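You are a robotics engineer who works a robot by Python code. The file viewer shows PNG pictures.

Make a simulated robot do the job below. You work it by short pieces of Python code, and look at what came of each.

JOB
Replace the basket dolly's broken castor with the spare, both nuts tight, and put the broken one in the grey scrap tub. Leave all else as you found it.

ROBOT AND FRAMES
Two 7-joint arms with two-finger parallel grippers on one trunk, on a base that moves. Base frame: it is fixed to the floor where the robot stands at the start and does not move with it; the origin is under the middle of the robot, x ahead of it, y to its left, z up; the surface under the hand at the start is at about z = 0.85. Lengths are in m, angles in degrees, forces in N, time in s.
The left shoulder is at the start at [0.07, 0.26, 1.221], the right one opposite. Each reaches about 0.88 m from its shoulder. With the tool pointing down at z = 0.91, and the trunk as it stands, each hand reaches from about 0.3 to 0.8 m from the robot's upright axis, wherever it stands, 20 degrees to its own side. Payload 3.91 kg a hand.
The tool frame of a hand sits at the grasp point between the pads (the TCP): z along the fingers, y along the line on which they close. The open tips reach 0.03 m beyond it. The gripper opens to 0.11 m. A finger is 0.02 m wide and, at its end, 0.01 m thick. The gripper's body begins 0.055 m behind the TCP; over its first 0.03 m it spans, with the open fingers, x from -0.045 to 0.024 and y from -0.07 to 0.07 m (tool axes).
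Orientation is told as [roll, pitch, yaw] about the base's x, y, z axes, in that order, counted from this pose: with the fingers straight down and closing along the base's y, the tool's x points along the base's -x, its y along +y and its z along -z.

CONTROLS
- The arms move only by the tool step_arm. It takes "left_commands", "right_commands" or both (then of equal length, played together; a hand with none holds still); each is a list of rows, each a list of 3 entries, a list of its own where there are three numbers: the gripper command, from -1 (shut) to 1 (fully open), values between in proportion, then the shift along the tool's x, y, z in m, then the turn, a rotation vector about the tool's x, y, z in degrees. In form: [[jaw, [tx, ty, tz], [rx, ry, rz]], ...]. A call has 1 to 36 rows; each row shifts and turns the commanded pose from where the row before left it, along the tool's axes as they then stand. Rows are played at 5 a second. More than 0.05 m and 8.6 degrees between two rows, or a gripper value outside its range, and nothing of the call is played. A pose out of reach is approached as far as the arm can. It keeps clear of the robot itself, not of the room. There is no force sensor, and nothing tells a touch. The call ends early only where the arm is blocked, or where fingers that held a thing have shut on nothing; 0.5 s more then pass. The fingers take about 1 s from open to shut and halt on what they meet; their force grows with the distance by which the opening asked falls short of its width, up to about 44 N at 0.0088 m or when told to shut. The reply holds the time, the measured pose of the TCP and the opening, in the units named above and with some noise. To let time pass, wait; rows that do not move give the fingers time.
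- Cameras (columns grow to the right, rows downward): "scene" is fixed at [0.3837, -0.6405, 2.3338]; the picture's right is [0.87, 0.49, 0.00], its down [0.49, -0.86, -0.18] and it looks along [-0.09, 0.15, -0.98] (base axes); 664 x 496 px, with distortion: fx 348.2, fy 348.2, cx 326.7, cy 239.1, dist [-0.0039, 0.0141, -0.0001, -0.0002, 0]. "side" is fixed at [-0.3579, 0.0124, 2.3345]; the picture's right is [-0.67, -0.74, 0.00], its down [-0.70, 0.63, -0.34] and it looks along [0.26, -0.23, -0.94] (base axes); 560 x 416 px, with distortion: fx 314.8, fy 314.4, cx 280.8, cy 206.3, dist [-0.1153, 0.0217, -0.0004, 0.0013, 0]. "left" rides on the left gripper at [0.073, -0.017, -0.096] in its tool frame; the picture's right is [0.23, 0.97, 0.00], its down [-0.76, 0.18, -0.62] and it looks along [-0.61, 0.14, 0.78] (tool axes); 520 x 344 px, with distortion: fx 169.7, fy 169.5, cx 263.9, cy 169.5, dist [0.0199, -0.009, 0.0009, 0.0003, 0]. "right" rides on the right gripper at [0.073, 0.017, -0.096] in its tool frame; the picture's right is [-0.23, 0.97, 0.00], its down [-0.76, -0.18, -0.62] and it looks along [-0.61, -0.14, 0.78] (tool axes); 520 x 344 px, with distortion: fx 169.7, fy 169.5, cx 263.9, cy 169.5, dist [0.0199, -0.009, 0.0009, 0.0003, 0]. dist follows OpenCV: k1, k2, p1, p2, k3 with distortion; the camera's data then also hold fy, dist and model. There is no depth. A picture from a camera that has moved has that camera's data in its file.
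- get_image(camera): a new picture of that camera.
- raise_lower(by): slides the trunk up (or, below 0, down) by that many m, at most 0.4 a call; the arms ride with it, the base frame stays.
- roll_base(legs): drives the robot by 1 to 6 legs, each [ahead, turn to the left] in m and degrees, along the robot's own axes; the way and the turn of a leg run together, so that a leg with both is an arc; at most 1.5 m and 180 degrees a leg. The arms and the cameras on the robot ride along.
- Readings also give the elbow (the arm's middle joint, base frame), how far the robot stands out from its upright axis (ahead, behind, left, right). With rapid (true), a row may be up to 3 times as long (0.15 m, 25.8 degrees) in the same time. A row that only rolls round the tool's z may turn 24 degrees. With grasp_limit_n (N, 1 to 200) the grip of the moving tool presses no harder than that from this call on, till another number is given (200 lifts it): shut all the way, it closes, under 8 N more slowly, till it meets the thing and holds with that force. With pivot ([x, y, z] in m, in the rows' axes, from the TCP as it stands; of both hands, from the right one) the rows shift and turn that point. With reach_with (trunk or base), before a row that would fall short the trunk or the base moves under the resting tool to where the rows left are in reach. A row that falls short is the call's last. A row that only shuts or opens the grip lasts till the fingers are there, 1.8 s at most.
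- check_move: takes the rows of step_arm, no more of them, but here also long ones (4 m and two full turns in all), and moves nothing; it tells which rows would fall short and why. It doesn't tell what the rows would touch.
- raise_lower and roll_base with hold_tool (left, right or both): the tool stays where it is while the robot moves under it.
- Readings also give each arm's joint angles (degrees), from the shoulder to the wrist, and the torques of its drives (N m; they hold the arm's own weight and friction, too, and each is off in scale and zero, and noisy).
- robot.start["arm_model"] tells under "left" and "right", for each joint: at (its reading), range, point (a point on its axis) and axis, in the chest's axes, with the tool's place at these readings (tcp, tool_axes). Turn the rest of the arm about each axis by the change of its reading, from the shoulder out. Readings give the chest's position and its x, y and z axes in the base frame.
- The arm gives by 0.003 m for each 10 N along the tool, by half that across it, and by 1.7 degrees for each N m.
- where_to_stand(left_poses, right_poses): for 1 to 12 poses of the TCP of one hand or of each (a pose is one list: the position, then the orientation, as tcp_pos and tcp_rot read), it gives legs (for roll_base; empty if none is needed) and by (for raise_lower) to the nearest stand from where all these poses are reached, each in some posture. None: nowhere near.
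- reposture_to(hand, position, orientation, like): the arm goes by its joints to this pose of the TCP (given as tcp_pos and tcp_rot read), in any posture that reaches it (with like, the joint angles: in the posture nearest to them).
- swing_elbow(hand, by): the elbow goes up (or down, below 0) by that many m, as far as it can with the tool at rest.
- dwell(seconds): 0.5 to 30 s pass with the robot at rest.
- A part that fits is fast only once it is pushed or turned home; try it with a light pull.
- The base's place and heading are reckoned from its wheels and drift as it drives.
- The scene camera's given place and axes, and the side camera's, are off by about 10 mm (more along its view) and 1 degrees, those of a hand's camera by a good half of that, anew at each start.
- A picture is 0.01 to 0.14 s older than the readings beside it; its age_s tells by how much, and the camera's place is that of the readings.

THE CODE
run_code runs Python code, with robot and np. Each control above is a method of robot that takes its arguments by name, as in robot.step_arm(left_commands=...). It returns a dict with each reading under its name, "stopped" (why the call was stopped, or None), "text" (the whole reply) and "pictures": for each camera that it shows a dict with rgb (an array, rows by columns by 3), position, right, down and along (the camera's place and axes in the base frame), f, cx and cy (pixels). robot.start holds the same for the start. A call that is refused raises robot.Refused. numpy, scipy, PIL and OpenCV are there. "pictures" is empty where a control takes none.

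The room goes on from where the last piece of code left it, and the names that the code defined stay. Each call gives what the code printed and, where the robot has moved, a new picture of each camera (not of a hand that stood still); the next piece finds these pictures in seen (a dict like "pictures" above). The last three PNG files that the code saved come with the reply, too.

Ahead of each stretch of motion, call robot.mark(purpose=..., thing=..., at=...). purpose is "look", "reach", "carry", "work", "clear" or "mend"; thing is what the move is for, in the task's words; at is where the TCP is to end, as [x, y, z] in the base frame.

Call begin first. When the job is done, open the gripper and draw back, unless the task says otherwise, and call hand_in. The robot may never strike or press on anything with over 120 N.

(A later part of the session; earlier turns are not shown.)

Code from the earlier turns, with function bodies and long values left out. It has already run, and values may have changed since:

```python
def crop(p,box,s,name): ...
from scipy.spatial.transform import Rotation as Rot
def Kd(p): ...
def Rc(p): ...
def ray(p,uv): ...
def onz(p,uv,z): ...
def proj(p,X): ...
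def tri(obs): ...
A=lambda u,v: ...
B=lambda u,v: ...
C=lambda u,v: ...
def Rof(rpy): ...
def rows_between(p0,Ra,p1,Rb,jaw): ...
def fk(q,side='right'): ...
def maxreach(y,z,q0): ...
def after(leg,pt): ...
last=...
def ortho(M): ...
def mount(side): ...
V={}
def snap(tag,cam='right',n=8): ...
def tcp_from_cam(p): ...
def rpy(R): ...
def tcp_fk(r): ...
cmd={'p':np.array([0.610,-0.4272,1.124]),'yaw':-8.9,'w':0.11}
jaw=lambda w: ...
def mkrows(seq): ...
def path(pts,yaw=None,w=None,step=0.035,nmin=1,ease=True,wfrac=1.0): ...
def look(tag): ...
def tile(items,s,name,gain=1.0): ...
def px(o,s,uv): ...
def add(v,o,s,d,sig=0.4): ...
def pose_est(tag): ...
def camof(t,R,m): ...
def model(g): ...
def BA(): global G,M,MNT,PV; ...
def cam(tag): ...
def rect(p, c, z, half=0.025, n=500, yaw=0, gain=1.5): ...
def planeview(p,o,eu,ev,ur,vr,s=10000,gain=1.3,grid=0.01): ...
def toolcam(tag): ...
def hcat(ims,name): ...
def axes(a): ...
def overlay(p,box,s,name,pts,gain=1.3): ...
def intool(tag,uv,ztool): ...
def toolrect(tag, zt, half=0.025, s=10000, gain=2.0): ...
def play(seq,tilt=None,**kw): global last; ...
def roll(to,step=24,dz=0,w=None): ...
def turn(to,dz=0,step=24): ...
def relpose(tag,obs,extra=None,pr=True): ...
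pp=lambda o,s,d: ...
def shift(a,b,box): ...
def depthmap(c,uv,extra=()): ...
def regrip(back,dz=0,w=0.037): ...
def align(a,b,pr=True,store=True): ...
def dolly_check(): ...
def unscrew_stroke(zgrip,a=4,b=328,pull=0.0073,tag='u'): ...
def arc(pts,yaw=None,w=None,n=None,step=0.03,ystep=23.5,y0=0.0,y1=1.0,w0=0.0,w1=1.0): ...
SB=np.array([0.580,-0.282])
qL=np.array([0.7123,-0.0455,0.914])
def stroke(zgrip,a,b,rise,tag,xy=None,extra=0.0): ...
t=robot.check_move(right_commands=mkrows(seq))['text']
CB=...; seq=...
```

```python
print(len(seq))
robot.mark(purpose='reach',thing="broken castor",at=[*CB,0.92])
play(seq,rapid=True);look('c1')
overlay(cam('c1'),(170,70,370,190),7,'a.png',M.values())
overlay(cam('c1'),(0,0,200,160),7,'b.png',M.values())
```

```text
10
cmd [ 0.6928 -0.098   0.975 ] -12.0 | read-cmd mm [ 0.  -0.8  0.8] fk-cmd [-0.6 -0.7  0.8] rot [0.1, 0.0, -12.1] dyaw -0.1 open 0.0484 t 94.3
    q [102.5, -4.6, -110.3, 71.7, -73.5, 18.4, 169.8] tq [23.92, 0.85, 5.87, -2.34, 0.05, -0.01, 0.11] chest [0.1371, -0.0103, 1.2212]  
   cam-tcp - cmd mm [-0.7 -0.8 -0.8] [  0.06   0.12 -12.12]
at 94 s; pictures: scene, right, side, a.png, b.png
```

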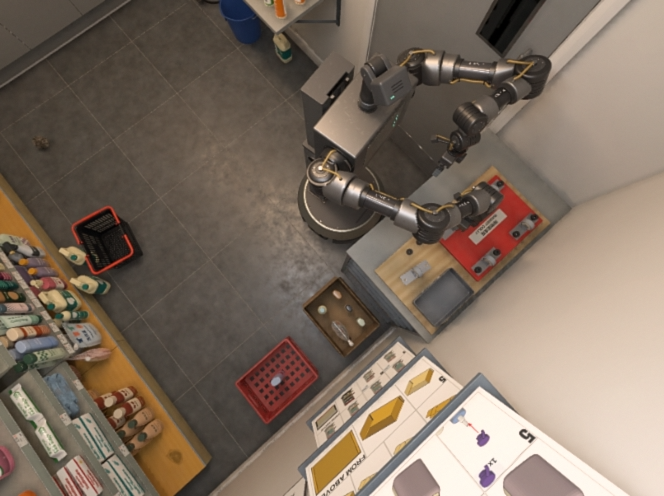

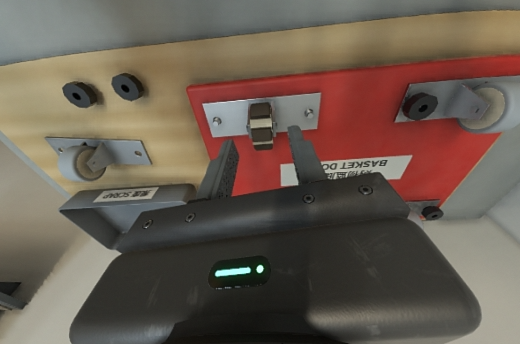

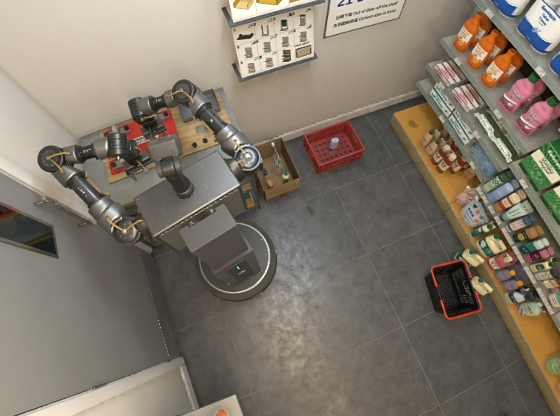

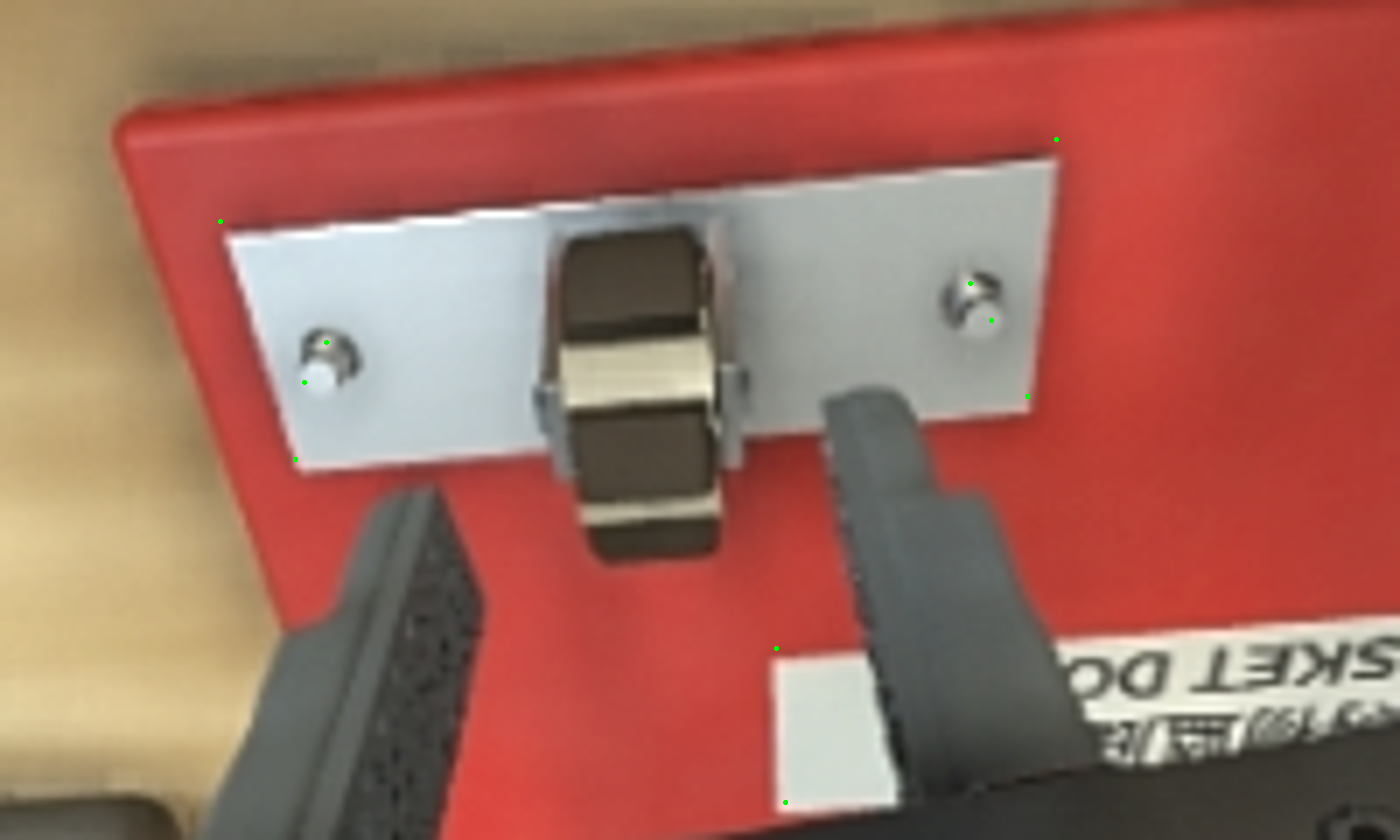

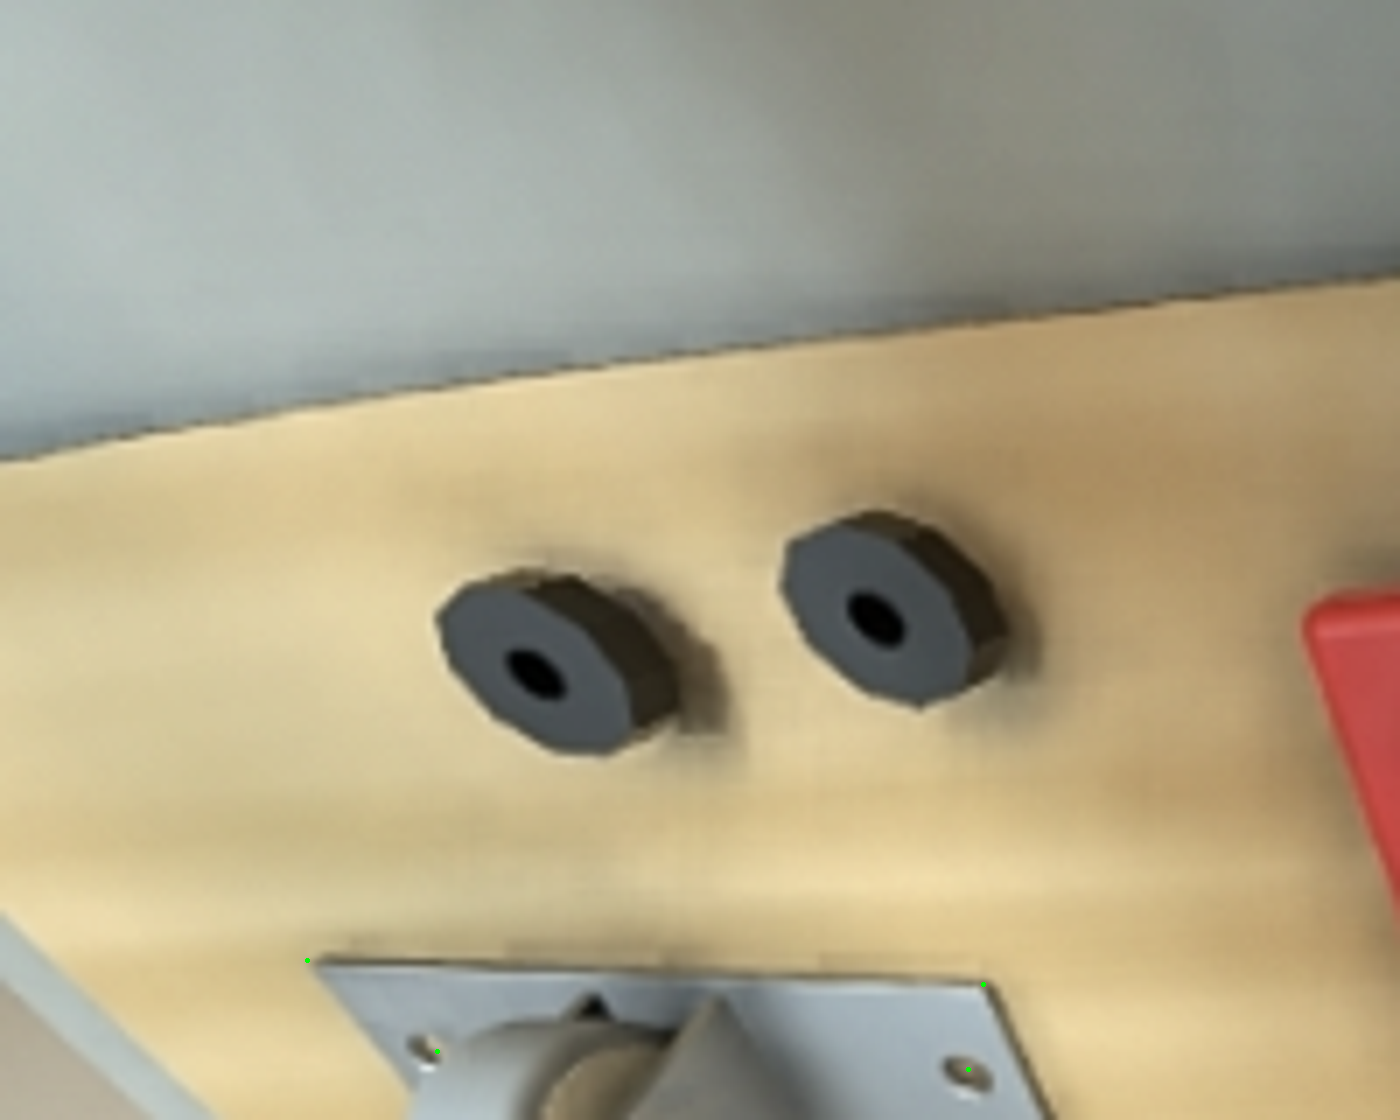

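```python
o=pp((170,70),7,dict(bNR=(223,233),bNL=(1059,157),bFR=(298,471),bFL=(1030,412),bhR=(331,354),bhL=(971,299)))
x=relpose('c1',o);t=tcp_from_cam(V['c1'])[0]+x[:3];d=np.array([G['bx'],G['by']])-t[:2];print(d*1e3,'plate yaw',G['ba']-x[3])
q=cmd['p'][:2]+d;yw=round(G['ba']-x[3],1)
seq=[(np.r_[cmd['p'][:2]+d*.5,0.967],-16,.05),(np.r_[q,0.955],-19.5,.05),(np.r_[q,0.94],yw,.05),(np.r_[q,0.927],yw,.048),(np.r_[q,0.92],yw,.044)]
t=robot.check_move(right_commands=mkrows(seq))['text'];print(t)
if t.startswith('every'):
    play(seq);look('c2');overlay(cam('c2'),(150,80,380,200),6,'a.png',M.values())
```

```text
c1 tcp in model [ 0.6905 -0.0984  0.9741] delta mm [-1.6  0.4 -0.1] dyaw 0.37 res [ 0.2  0.1  0.   0.1 -0.1 -0.1 -0.1 -0.1 -0.2  0.   0.2  0. ]
[ 0.686  -0.2405] plate yaw -20.40060180489298
every row is in reach
cmd [ 0.6935 -0.0982  0.92  ] -20.4 | read-cmd mm [ 2.6 -0.6 -1.6] fk-cmd [ 2.6 -1.1 -1. ] rot [0.0, 0.1, -20.0] dyaw 0.4 open 0.0436 t 95.9
    q [91.8, -4.5, -102.8, 65.3, -79.0, 7.1, 171.5] tq [25.25, 0.32, 6.07, -0.7, 0.03, -0.04, 0.11] chest [0.1389, -0.0104, 1.2213]  
   cam-tcp - cmd mm [ 2.2  0.2 -1. ] [ -0.     0.16 -20.27]
at 96 s; pictures: scene, right, side, a.png
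```

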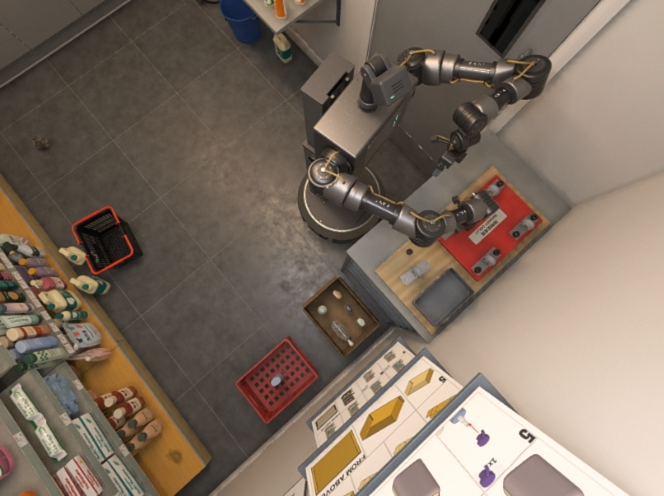

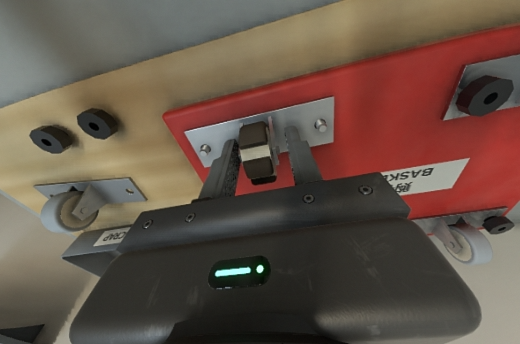

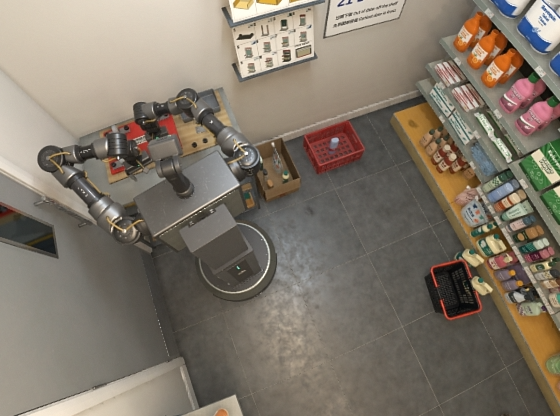

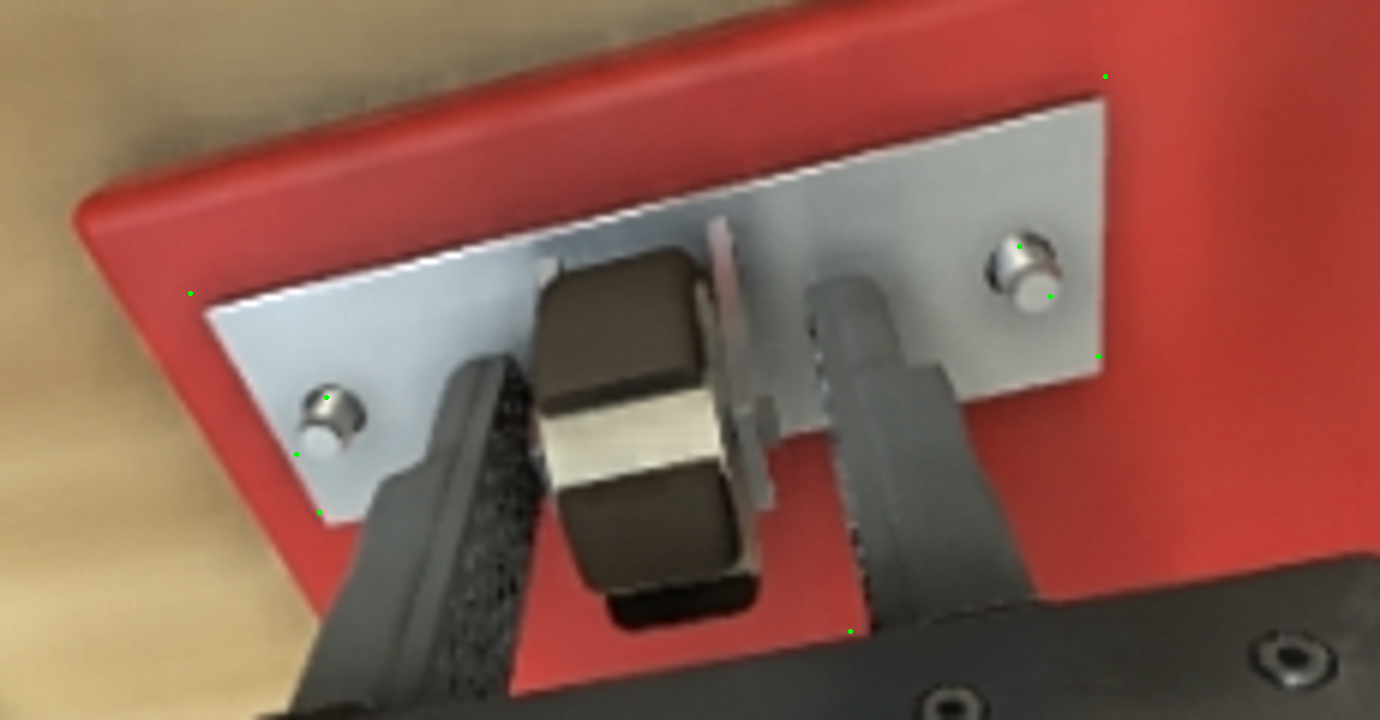

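```python
o=pp((150,80),6,dict(bNR=(205,312),bNL=(1107,95),bFR=(327,526),bFL=(1101,371)))
x=relpose('c2',o);t=tcp_from_cam(V['c2'])[0]+x[:3];d=np.array([G['bx'],G['by']])-t[:2];print(d*1e3,'plate yaw',G['ba']-x[3])
q=cmd['p'][:2]+0.7*d
play([(np.r_[q,0.92],yw,0.038),(np.r_[q,0.92],yw,0)]);look('c3')
robot.mark(purpose='carry',thing="broken castor",at=[0.785,-0.387,0.905])
seq=[(np.r_[q,z],yw,0) for z in(0.924,0.929,0.936,0.946)]
t=robot.check_move(right_commands=mkrows(seq))['text'];print(t)
if t.startswith('every'):
    play(seq);look('c4');dolly_check()
tile([(V[v],(160,70,370,200)) for v in('c3','c4')],4,'a.png',1.3)
ex,ey=axes(-20)
hcat([planeview(p,[0.785,-0.387,0.897],-ey,ex,(-.13,.13),(-.1,.1),s=2000,grid=0.02) for p in(cam('v1'),cam('v4'),V['s1'])],'b.png')
hcat([planeview(p,[0.785,-0.387,0.897],-ey,ex,(-.13,.13),(-.1,.1),s=2000,grid=0.02) for p in(cam('v2'),cam('w1'),cam('c1'))],'c.png')
```

```text
c2 tcp in model [ 0.6932 -0.0981  0.9188] delta mm [-2.5 -0.  -0.2] dyaw -0.04 res [-0.3 -0.1 -0.   0.2  0.3 -0.   0.1 -0.1]
[-1.953  -0.5866] plate yaw -19.989641521478095
cmd [ 0.6921 -0.0987  0.92  ] -20.4 | read-cmd mm [ 1.9 -0.7 -1.3] fk-cmd [ 2.  -0.7  0.5] rot [0.0, 0.1, -20.0] dyaw 0.4 open 0.0286 t 96.6
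    q [91.9, -4.2, -102.5, 66.2, -79.2, 6.9, 171.9] tq [24.37, -0.19, 5.92, -1.35, 0.13, -0.01, 0.0] chest [0.1391, -0.0104, 1.2214]  
   cam-tcp - cmd mm [ 2.4 -1.4  0.4] [ -0.04   0.12 -20.12]
every row is in reach
cmd [ 0.6921 -0.0987  0.946 ] -20.4 | read-cmd mm [ 2.7  0.3 -1.8] fk-cmd [ 1.6 -1.5 -2. ] rot [-0.1, 0.1, -20.0] dyaw 0.4 open 0.0286 t 97.9
    q [94.0, -3.8, -100.9, 67.3, -81.3, 8.1, 172.5] tq [26.66, -0.17, 7.06, -1.21, -0.12, 0.06, 0.06] chest [0.1392, -0.0106, 1.2213]  
   cam-tcp - cmd mm [ 0.2 -1.4 -3.2] [ -0.06   0.21 -20.09]
dolly (array([-0.398 ,  1.1117]), 0.64) dolly (array([ 0.142 , -0.0693]), 0.98)
at 98 s; pictures: scene, right, side, a.png, b.png, c.png
```

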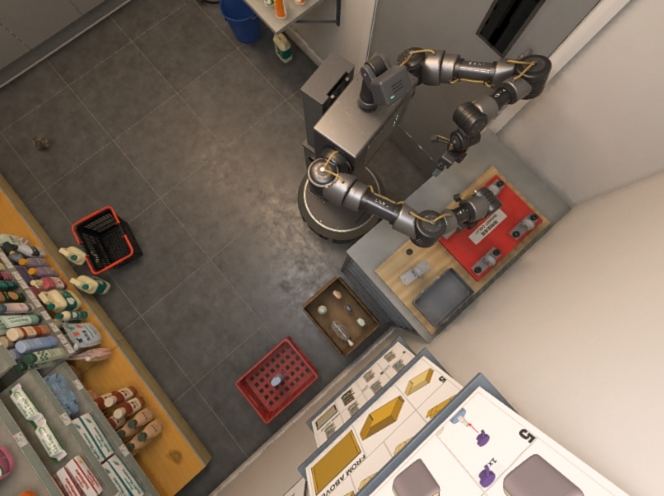

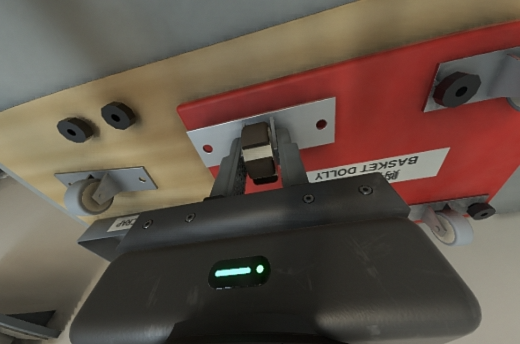

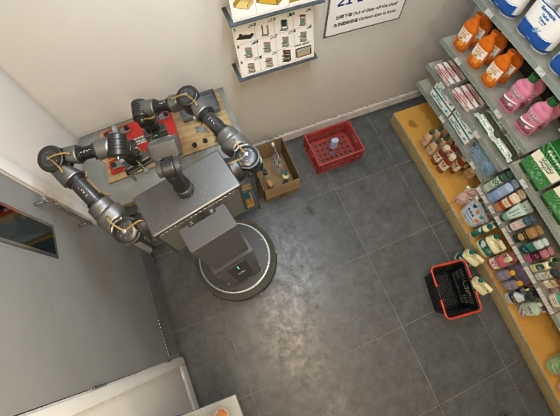

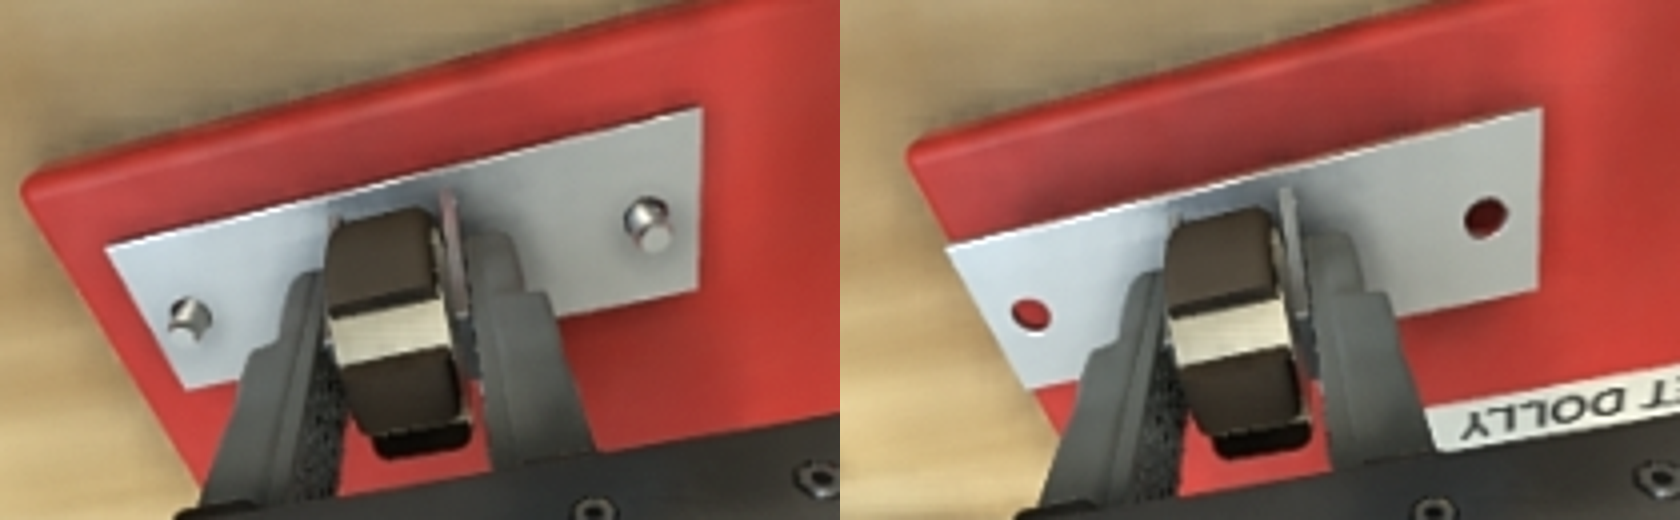

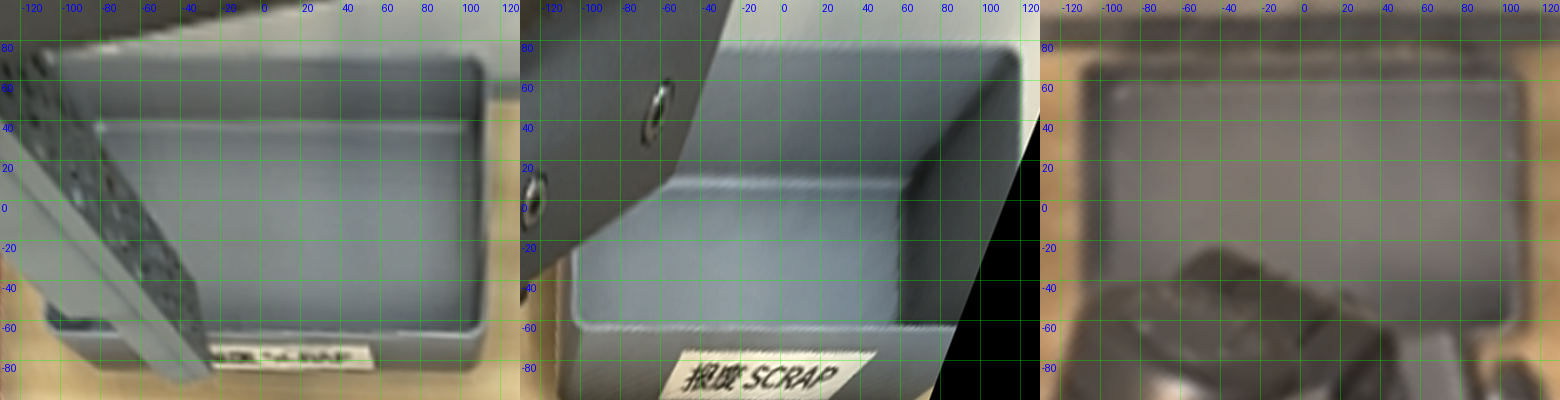

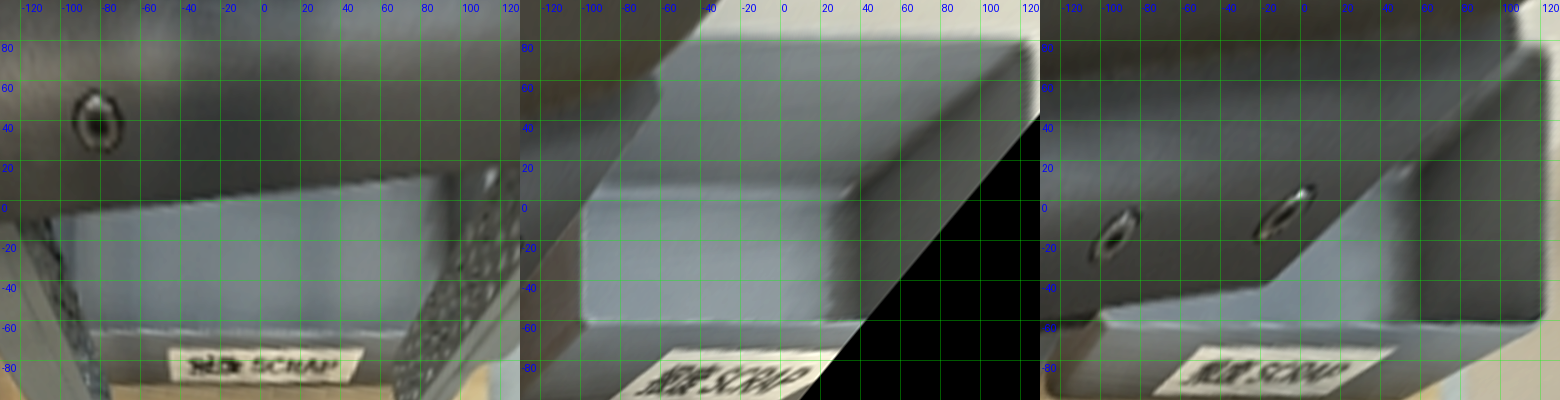

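```python
TB=np.array([0.774,-0.383])
seq=arc([[0.702,-0.125,0.965],[0.73,-0.23,0.978],[0.77,-0.368,0.968],[*TB,0.94],[*TB,0.912]],yaw=-13,y1=0.25,ystep=8,step=0.045)
seq+=[(np.r_[TB,0.907],-13,0),(np.r_[TB,0.904],-13,0)]
t=robot.check_move(right_commands=mkrows(seq))['text'];print(len(seq),t)
if t.startswith('every'):
    play(seq[:-2]);play(seq[-2:]);look('t1');crop(V['t1'],(100,30,420,220),4,'a.png')
```

```text
14 every row is in reach
cmd [ 0.774 -0.383  0.912] -13.0 | read-cmd mm [ 2.8  0.2 -0.7] fk-cmd [ 2.5 -2.2 -1.5] rot [0.0, -0.4, -13.0] dyaw 0.0 open 0.0286 t 101.0
    q [94.2, 10.0, -128.2, 40.1, -66.8, 30.5, 129.2] tq [29.98, -0.03, 3.26, -3.77, -0.06, -0.02, 0.09] chest [0.1392, -0.0107, 1.2209]  
cmd [ 0.774 -0.383  0.904] -13 | read-cmd mm [ 2.3 -1.3  1.4] fk-cmd [ 2.1 -1.7  2.3] rot [-0.1, -0.3, -13.0] dyaw 0.0 open 0.0286 t 101.7
    q [93.6, 9.7, -128.4, 39.4, -66.5, 30.6, 129.0] tq [25.96, -1.79, 2.67, -3.01, -0.11, 0.19, 0.11] chest [0.1384, -0.0104, 1.2211]  
   cam-tcp - cmd mm [1.3 0.6 1.4] [  0.01  -0.16 -12.94]
at 102 s; pictures: scene, right, side, a.png
```

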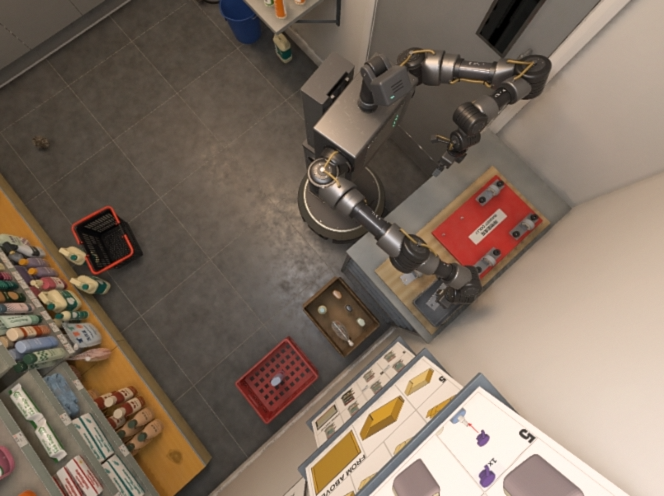

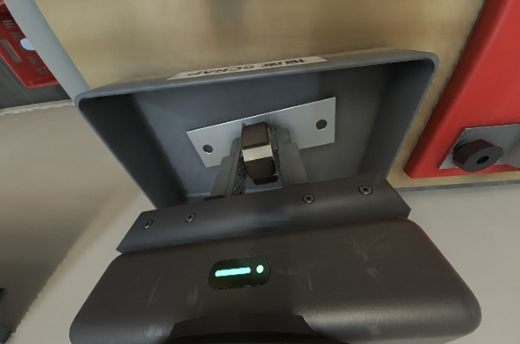

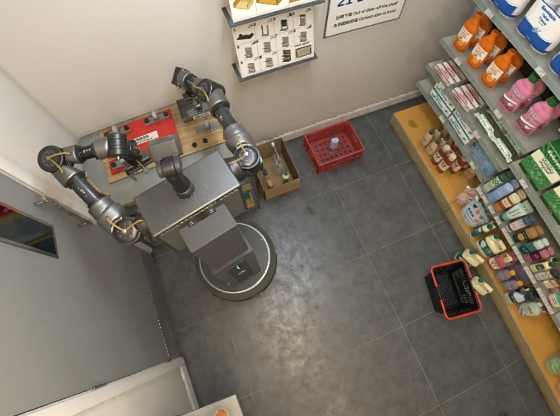

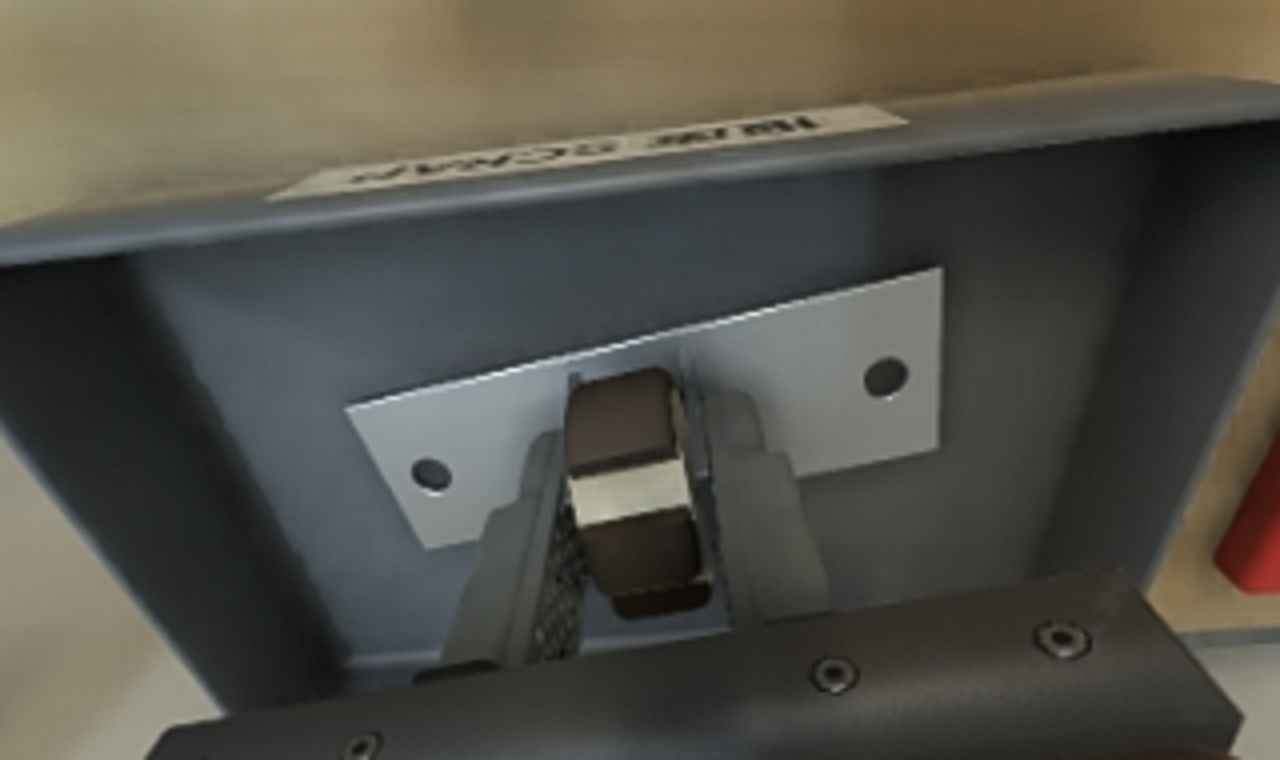

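```python
SP=np.array([0.644,-0.347])
seq=arc([[*TB,0.94],[0.76,-0.379,0.964],[0.70,-0.362,0.972],[0.65,-0.3485,0.962],[*SP,0.953]],yaw=-27.9,w=0.048,y0=0.35,ystep=8,step=0.04)
t=robot.check_move(right_commands=mkrows(seq+[(np.r_[SP,0.93],-27.9,.048),(np.r_[SP,0.901],-27.9,.048),(np.r_[SP,0.93],-27.9,.048),(np.r_[SP,0.93],-30,.048)]))['text'];print(len(seq),t)
if t.startswith('every'):
    robot.mark(purpose='clear',thing="broken castor",at=[*TB,0.904])
    play([(cmd['p'],-13,0.048)])
    robot.mark(purpose='reach',thing="spare castor",at=[*SP,0.901])
    play([(p,y,0.048) for p,y,w in seq]);look('k1');overlay(cam('k1'),(170,80,370,200),7,'a.png',M.values(),gain=1.1)
```

```text
7 every row is in reach
cmd [ 0.774 -0.383  0.904] -13 | read-cmd mm [ 1.8 -0.4 -1.5] fk-cmd [ 2.  -1.6 -0.5] rot [-0.1, -0.3, -13.0] dyaw 0.0 open 0.048 t 102.2
    q [93.4, 9.7, -128.4, 39.4, -66.4, 30.5, 129.0] tq [28.39, 0.01, 3.02, -3.4, 0.04, -0.12, 0.11] chest [0.1391, -0.0105, 1.2209]  
cmd [ 0.644 -0.347  0.953] -27.9 | read-cmd mm [ 0.9 -2.   0.2] fk-cmd [ 1.6 -1.   0.6] rot [0.3, 0.0, -27.5] dyaw 0.4 open 0.048 t 104.1
    q [103.4, 30.6, -114.6, 95.1, -71.1, 9.9, 172.3] tq [22.78, -1.83, 6.81, -1.62, -0.08, 0.06, 0.02] chest [0.1392, -0.0102, 1.2214]  
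   cam-tcp - cmd mm [ 0.3 -1.7  0.2] [  0.33  -0.03 -27.58]
at 104 s; pictures: scene, right, side, a.png
```

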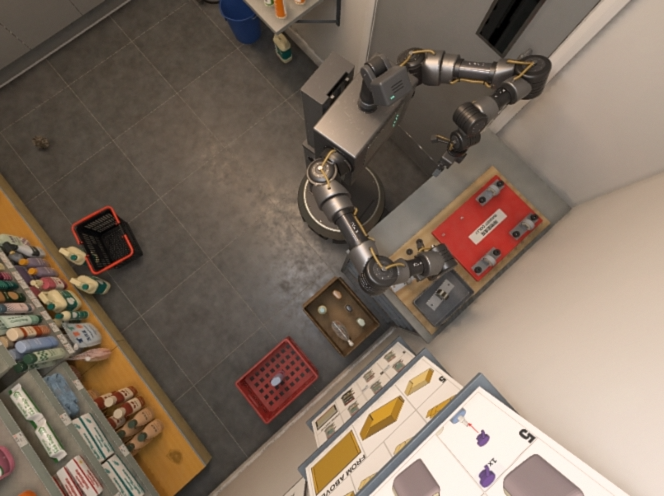

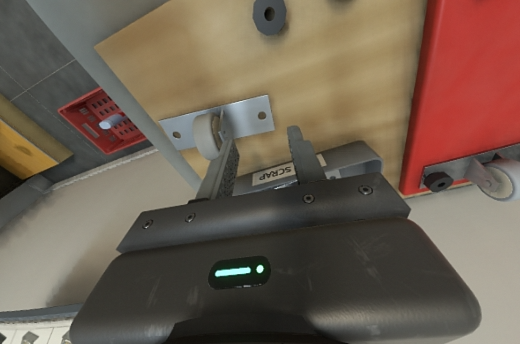

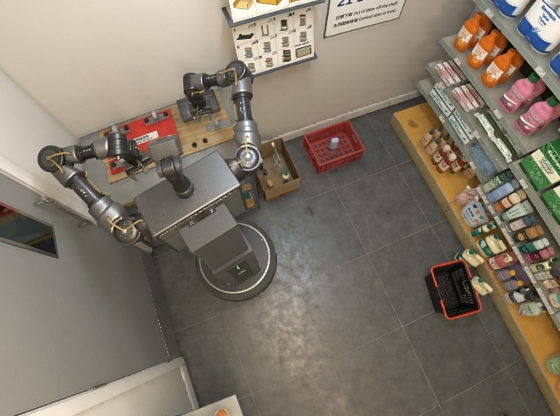

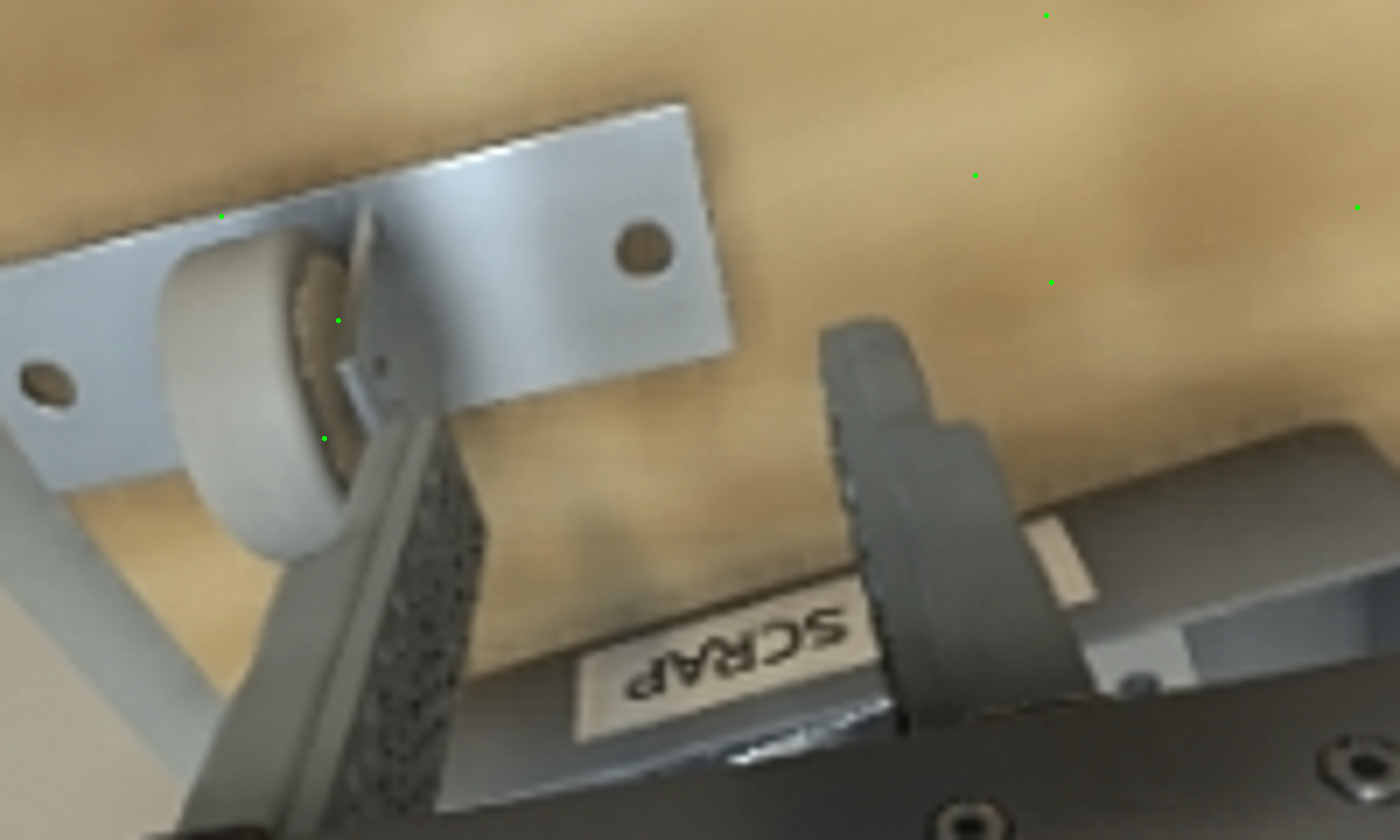

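```python
ex,ey=axes(-20)
snap('s3','scene');snap('d3','side');snap('l3','left');snap('k1b')
ims=[planeview(cam(v),[0.63,-0.33,0.861],-ey,ex,(-.15,.2),(-.13,.13),s=1400,grid=0.05,gain=1.) for v in('c1','c2','c4','t1','k1')]+[planeview(V['d3'],[0.63,-0.33,0.861],-ey,ex,(-.15,.2),(-.13,.13),s=1400,grid=0.05,gain=1.)]
hcat(ims[:3],'a.png');hcat(ims[3:],'b.png')
tile([(V['k1b'],(150,85,290,165))],10,'c.png')
print(shift(V['k1'],V['k1b'],(240,90,280,135)))
```

```text
(array([ 0.6307, -0.3415]), array([-0.0007,  0.0039]), 1.0)
at 104 s; pictures: a.png, b.png, c.png
```

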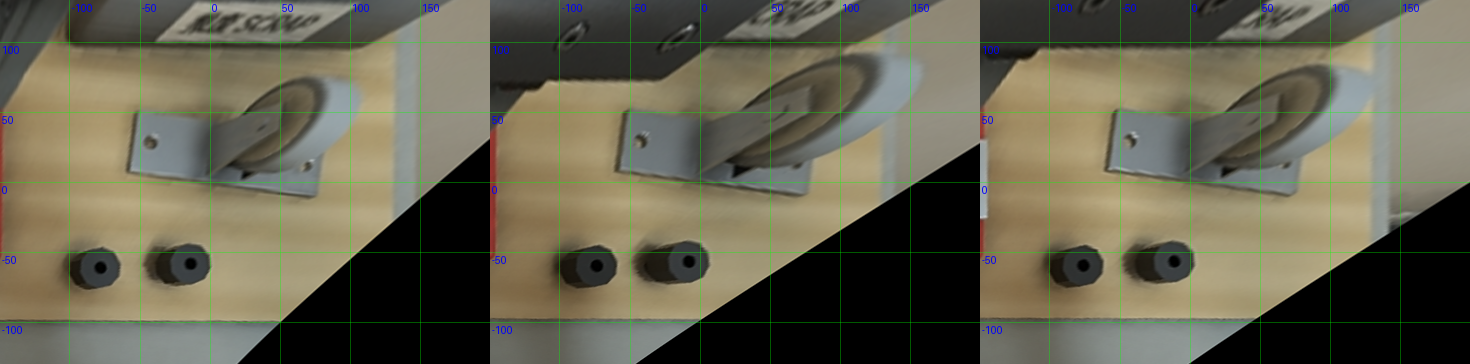

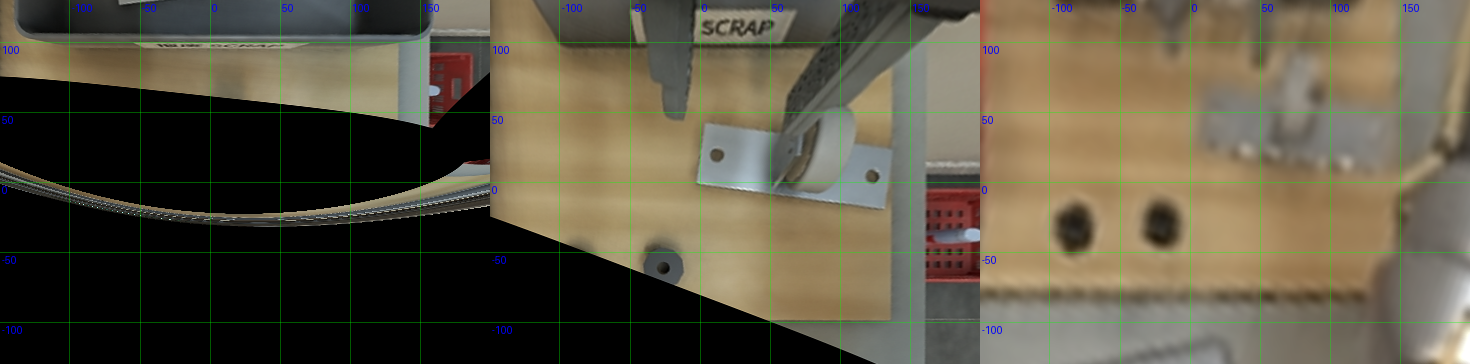

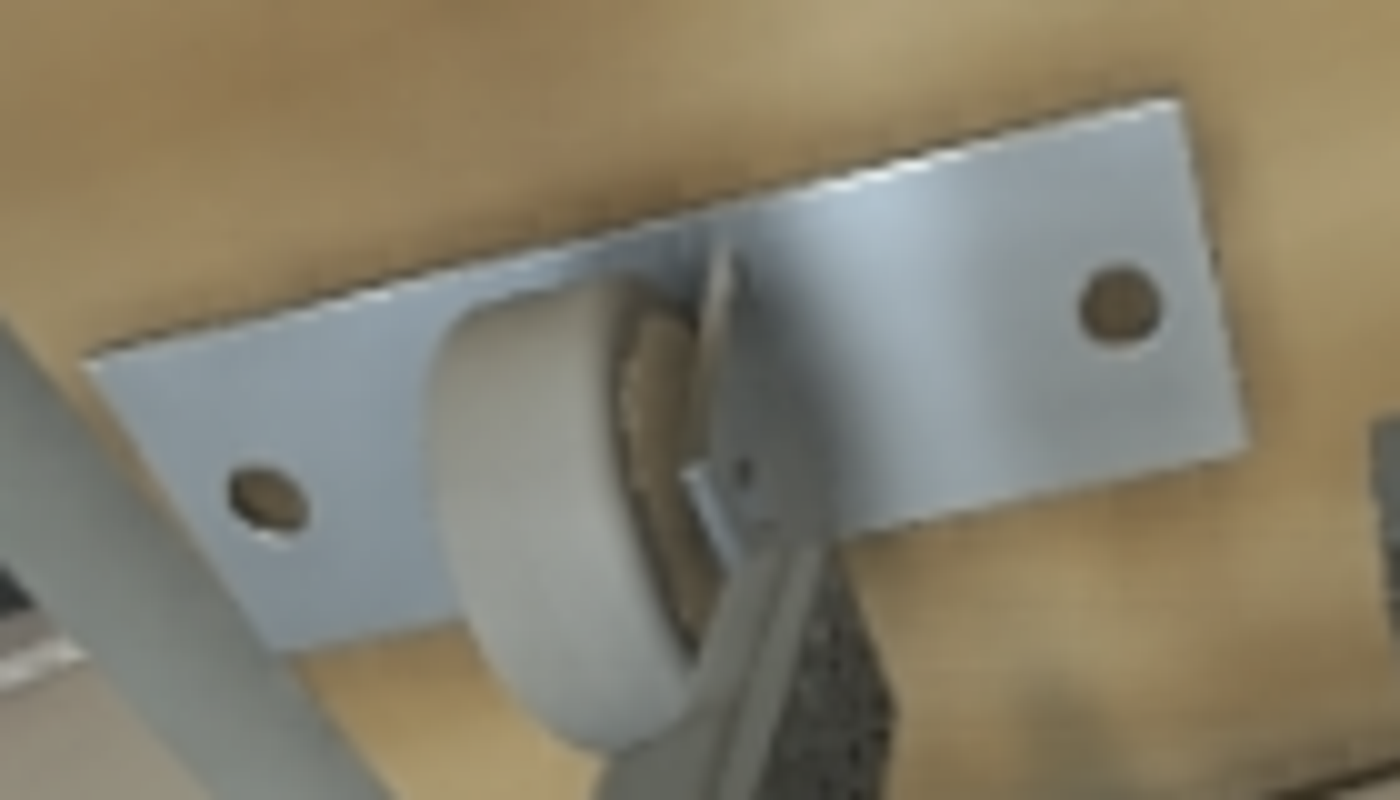

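```python
o=pp((150,85),10,dict(sNR=(80,360),sNL=(1178,94),sFR=(272,657),sFL=(1250,451),shR=(266,503),shL=(1121,307)))
x=relpose('k1',o);t0,R_=tcp_from_cam(V['k1']);t=t0+x[:3]
d=Rot.from_euler('z',-x[3],degrees=True).apply(np.array([G['sx'],G['sy'],G['sz']])-t);ys=round(G['sa']-x[3],1);print(d*1e3,'yaw',ys,t0+d)
SP=(t0+d)[:2]-[0.001,-0.0013]
robot.mark(purpose='reach',thing="spare castor",at=[*SP,0.901])
seq=arc([np.r_[(cmd['p'][:2]+SP)/2,0.957],[*SP,0.952]],yaw=ys,ystep=8,step=0.025)
t=robot.check_move(right_commands=mkrows(seq+[(np.r_[SP,0.93],ys,.048),(np.r_[SP,0.901],ys,.048),(np.r_[SP,0.93],ys,.048)]))['text'];print(len(seq),t)
if t.startswith('every'):
    play(seq);look('k2');tile([(V['k2'],(190,75,330,155))],10,'a.png')
```

```text
k1 tcp in model [ 0.6716 -0.2996  0.952 ] delta mm [27.3 49.1 -1.2] dyaw 0.02 res [-0.1  0.1  0.1  0.1  0.1  0.1  0.1 -0.1  0.  -0.3 -0.1 -0. ]
[-27.1867 -48.0697 -91.0971] yaw -27.9 [ 0.6172 -0.3968  0.8621]
3 every row is in reach
cmd [ 0.6162 -0.3955  0.952 ] -27.9 | read-cmd mm [ 2.7 -1.6 -0.7] fk-cmd [ 2.4 -1.5 -0.4] rot [0.3, 0.0, -27.4] dyaw 0.5 open 0.048 t 105.3
    q [104.0, 38.6, -115.2, 99.4, -71.8, 8.2, 168.2] tq [21.6, -2.71, 6.51, -1.45, -0.08, 0.08, 0.07] chest [0.1391, -0.0097, 1.2214]  
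   cam-tcp - cmd mm [ 1.8 -1.  -1.6] [  0.41   0.13 -27.64]
at 105 s; pictures: scene, right, side, a.png
```

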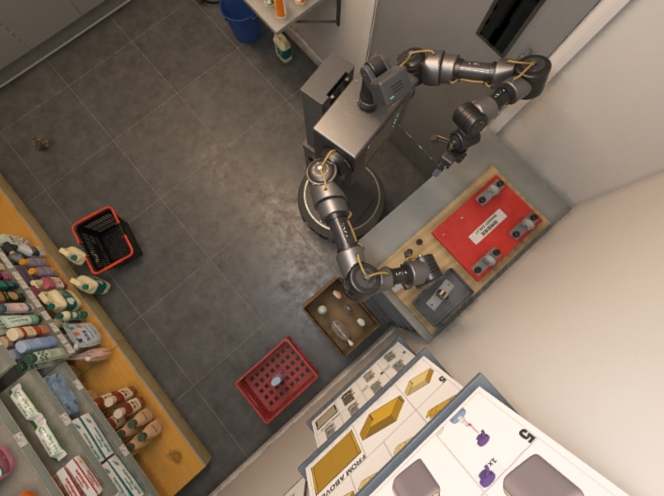

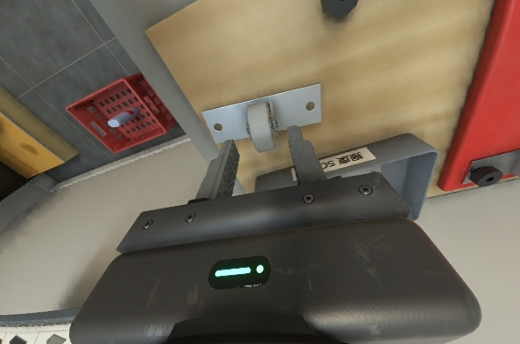

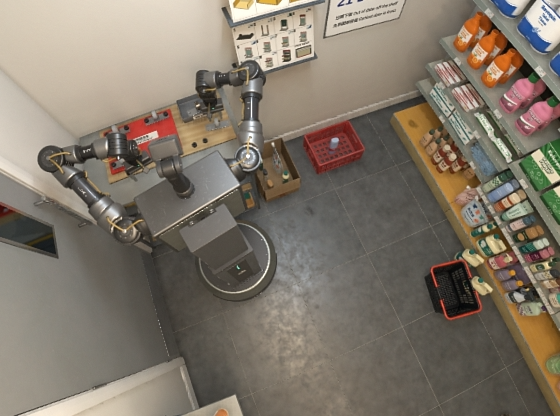

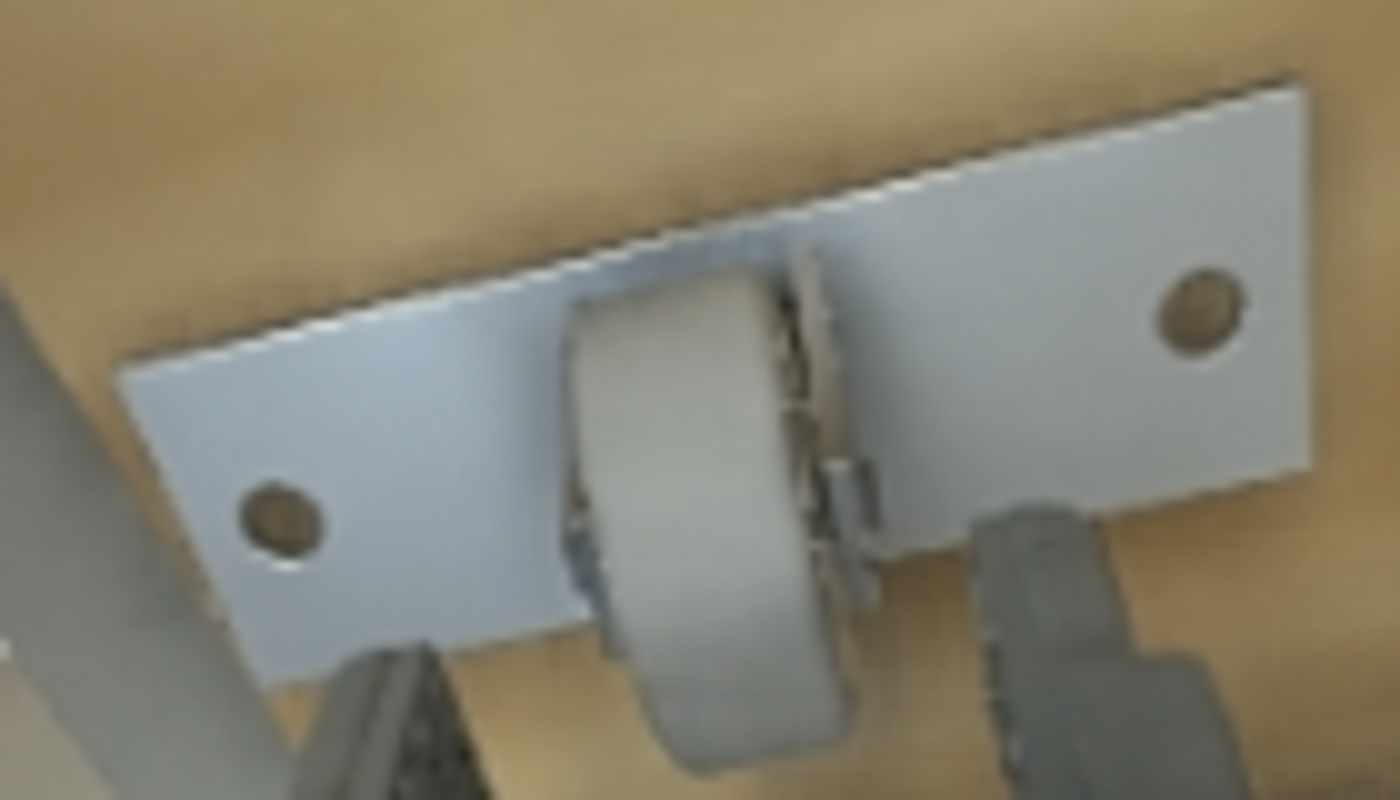

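```python
o=pp((190,75),10,dict(sNR=(113,372),sNL=(1308,79),sFR=(263,694),sFL=(1312,468),shR=(282,523),shL=(1201,313)))
x=relpose('k2',o);t0,R_=tcp_from_cam(V['k2']);t=t0+x[:3]
d=Rot.from_euler('z',-x[3],degrees=True).apply(np.array([G['sx'],G['sy'],G['sz']])-t);print(d*1e3,'yaw',G['sa']-x[3],t0+d)
assert np.linalg.norm(d[:2])<0.005
SP=cmd['p'][:2]+d[:2]
play(arc([[*SP,0.93],[*SP,0.9015]],w=0.042,w0=0.5,step=0.02));look('k3')
play([(cmd['p'],ys,0)]);look('k4')
tile([(V[v],(160,70,370,200)) for v in('k3','k4')],4,'a.png',1.1)
```

```text
k2 tcp in model [ 0.6446 -0.349   0.9498] delta mm [26.7 47.4 -0.6] dyaw 0.03 res [-0.1  0.1 -0.2  0.2 -0.1 -0.2  0.1 -0.1 -0.  -0.   0.3 -0.1]
[ -0.1468   1.2681 -88.8512] yaw -27.901135585034325 [ 0.6178 -0.3952  0.8616]
cmd [ 0.616  -0.3942  0.9015] -27.9 | read-cmd mm [ 2.   0.3 -0.2] fk-cmd [ 3.1 -0.6  0.7] rot [0.0, 0.0, -27.7] dyaw 0.2 open 0.0418 t 106.4
    q [99.0, 37.2, -117.6, 97.2, -67.2, 4.3, 167.7] tq [21.97, -1.24, 6.84, -0.97, 0.05, 0.06, 0.04] chest [0.1394, -0.0098, 1.2213]  
   cam-tcp - cmd mm [ 2.3 -0.3 -1.5] [  0.12   0.13 -27.69]
cmd [ 0.616  -0.3942  0.9015] -27.9 | read-cmd mm [1.5 0.1 0.2] fk-cmd [ 2.5 -0.9  1.1] rot [-0.1, 0.0, -27.7] dyaw 0.2 open 0.0286 t 106.9
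    q [99.0, 37.3, -117.5, 97.3, -67.3, 4.3, 167.9] tq [22.1, -1.8, 6.73, -0.26, 0.06, 0.26, 0.13] chest [0.1392, -0.0099, 1.2213]  
   cam-tcp - cmd mm [ 1.8 -0.4 -1.1] [  0.06   0.13 -27.75]
at 107 s; pictures: scene, right, side, a.png
```

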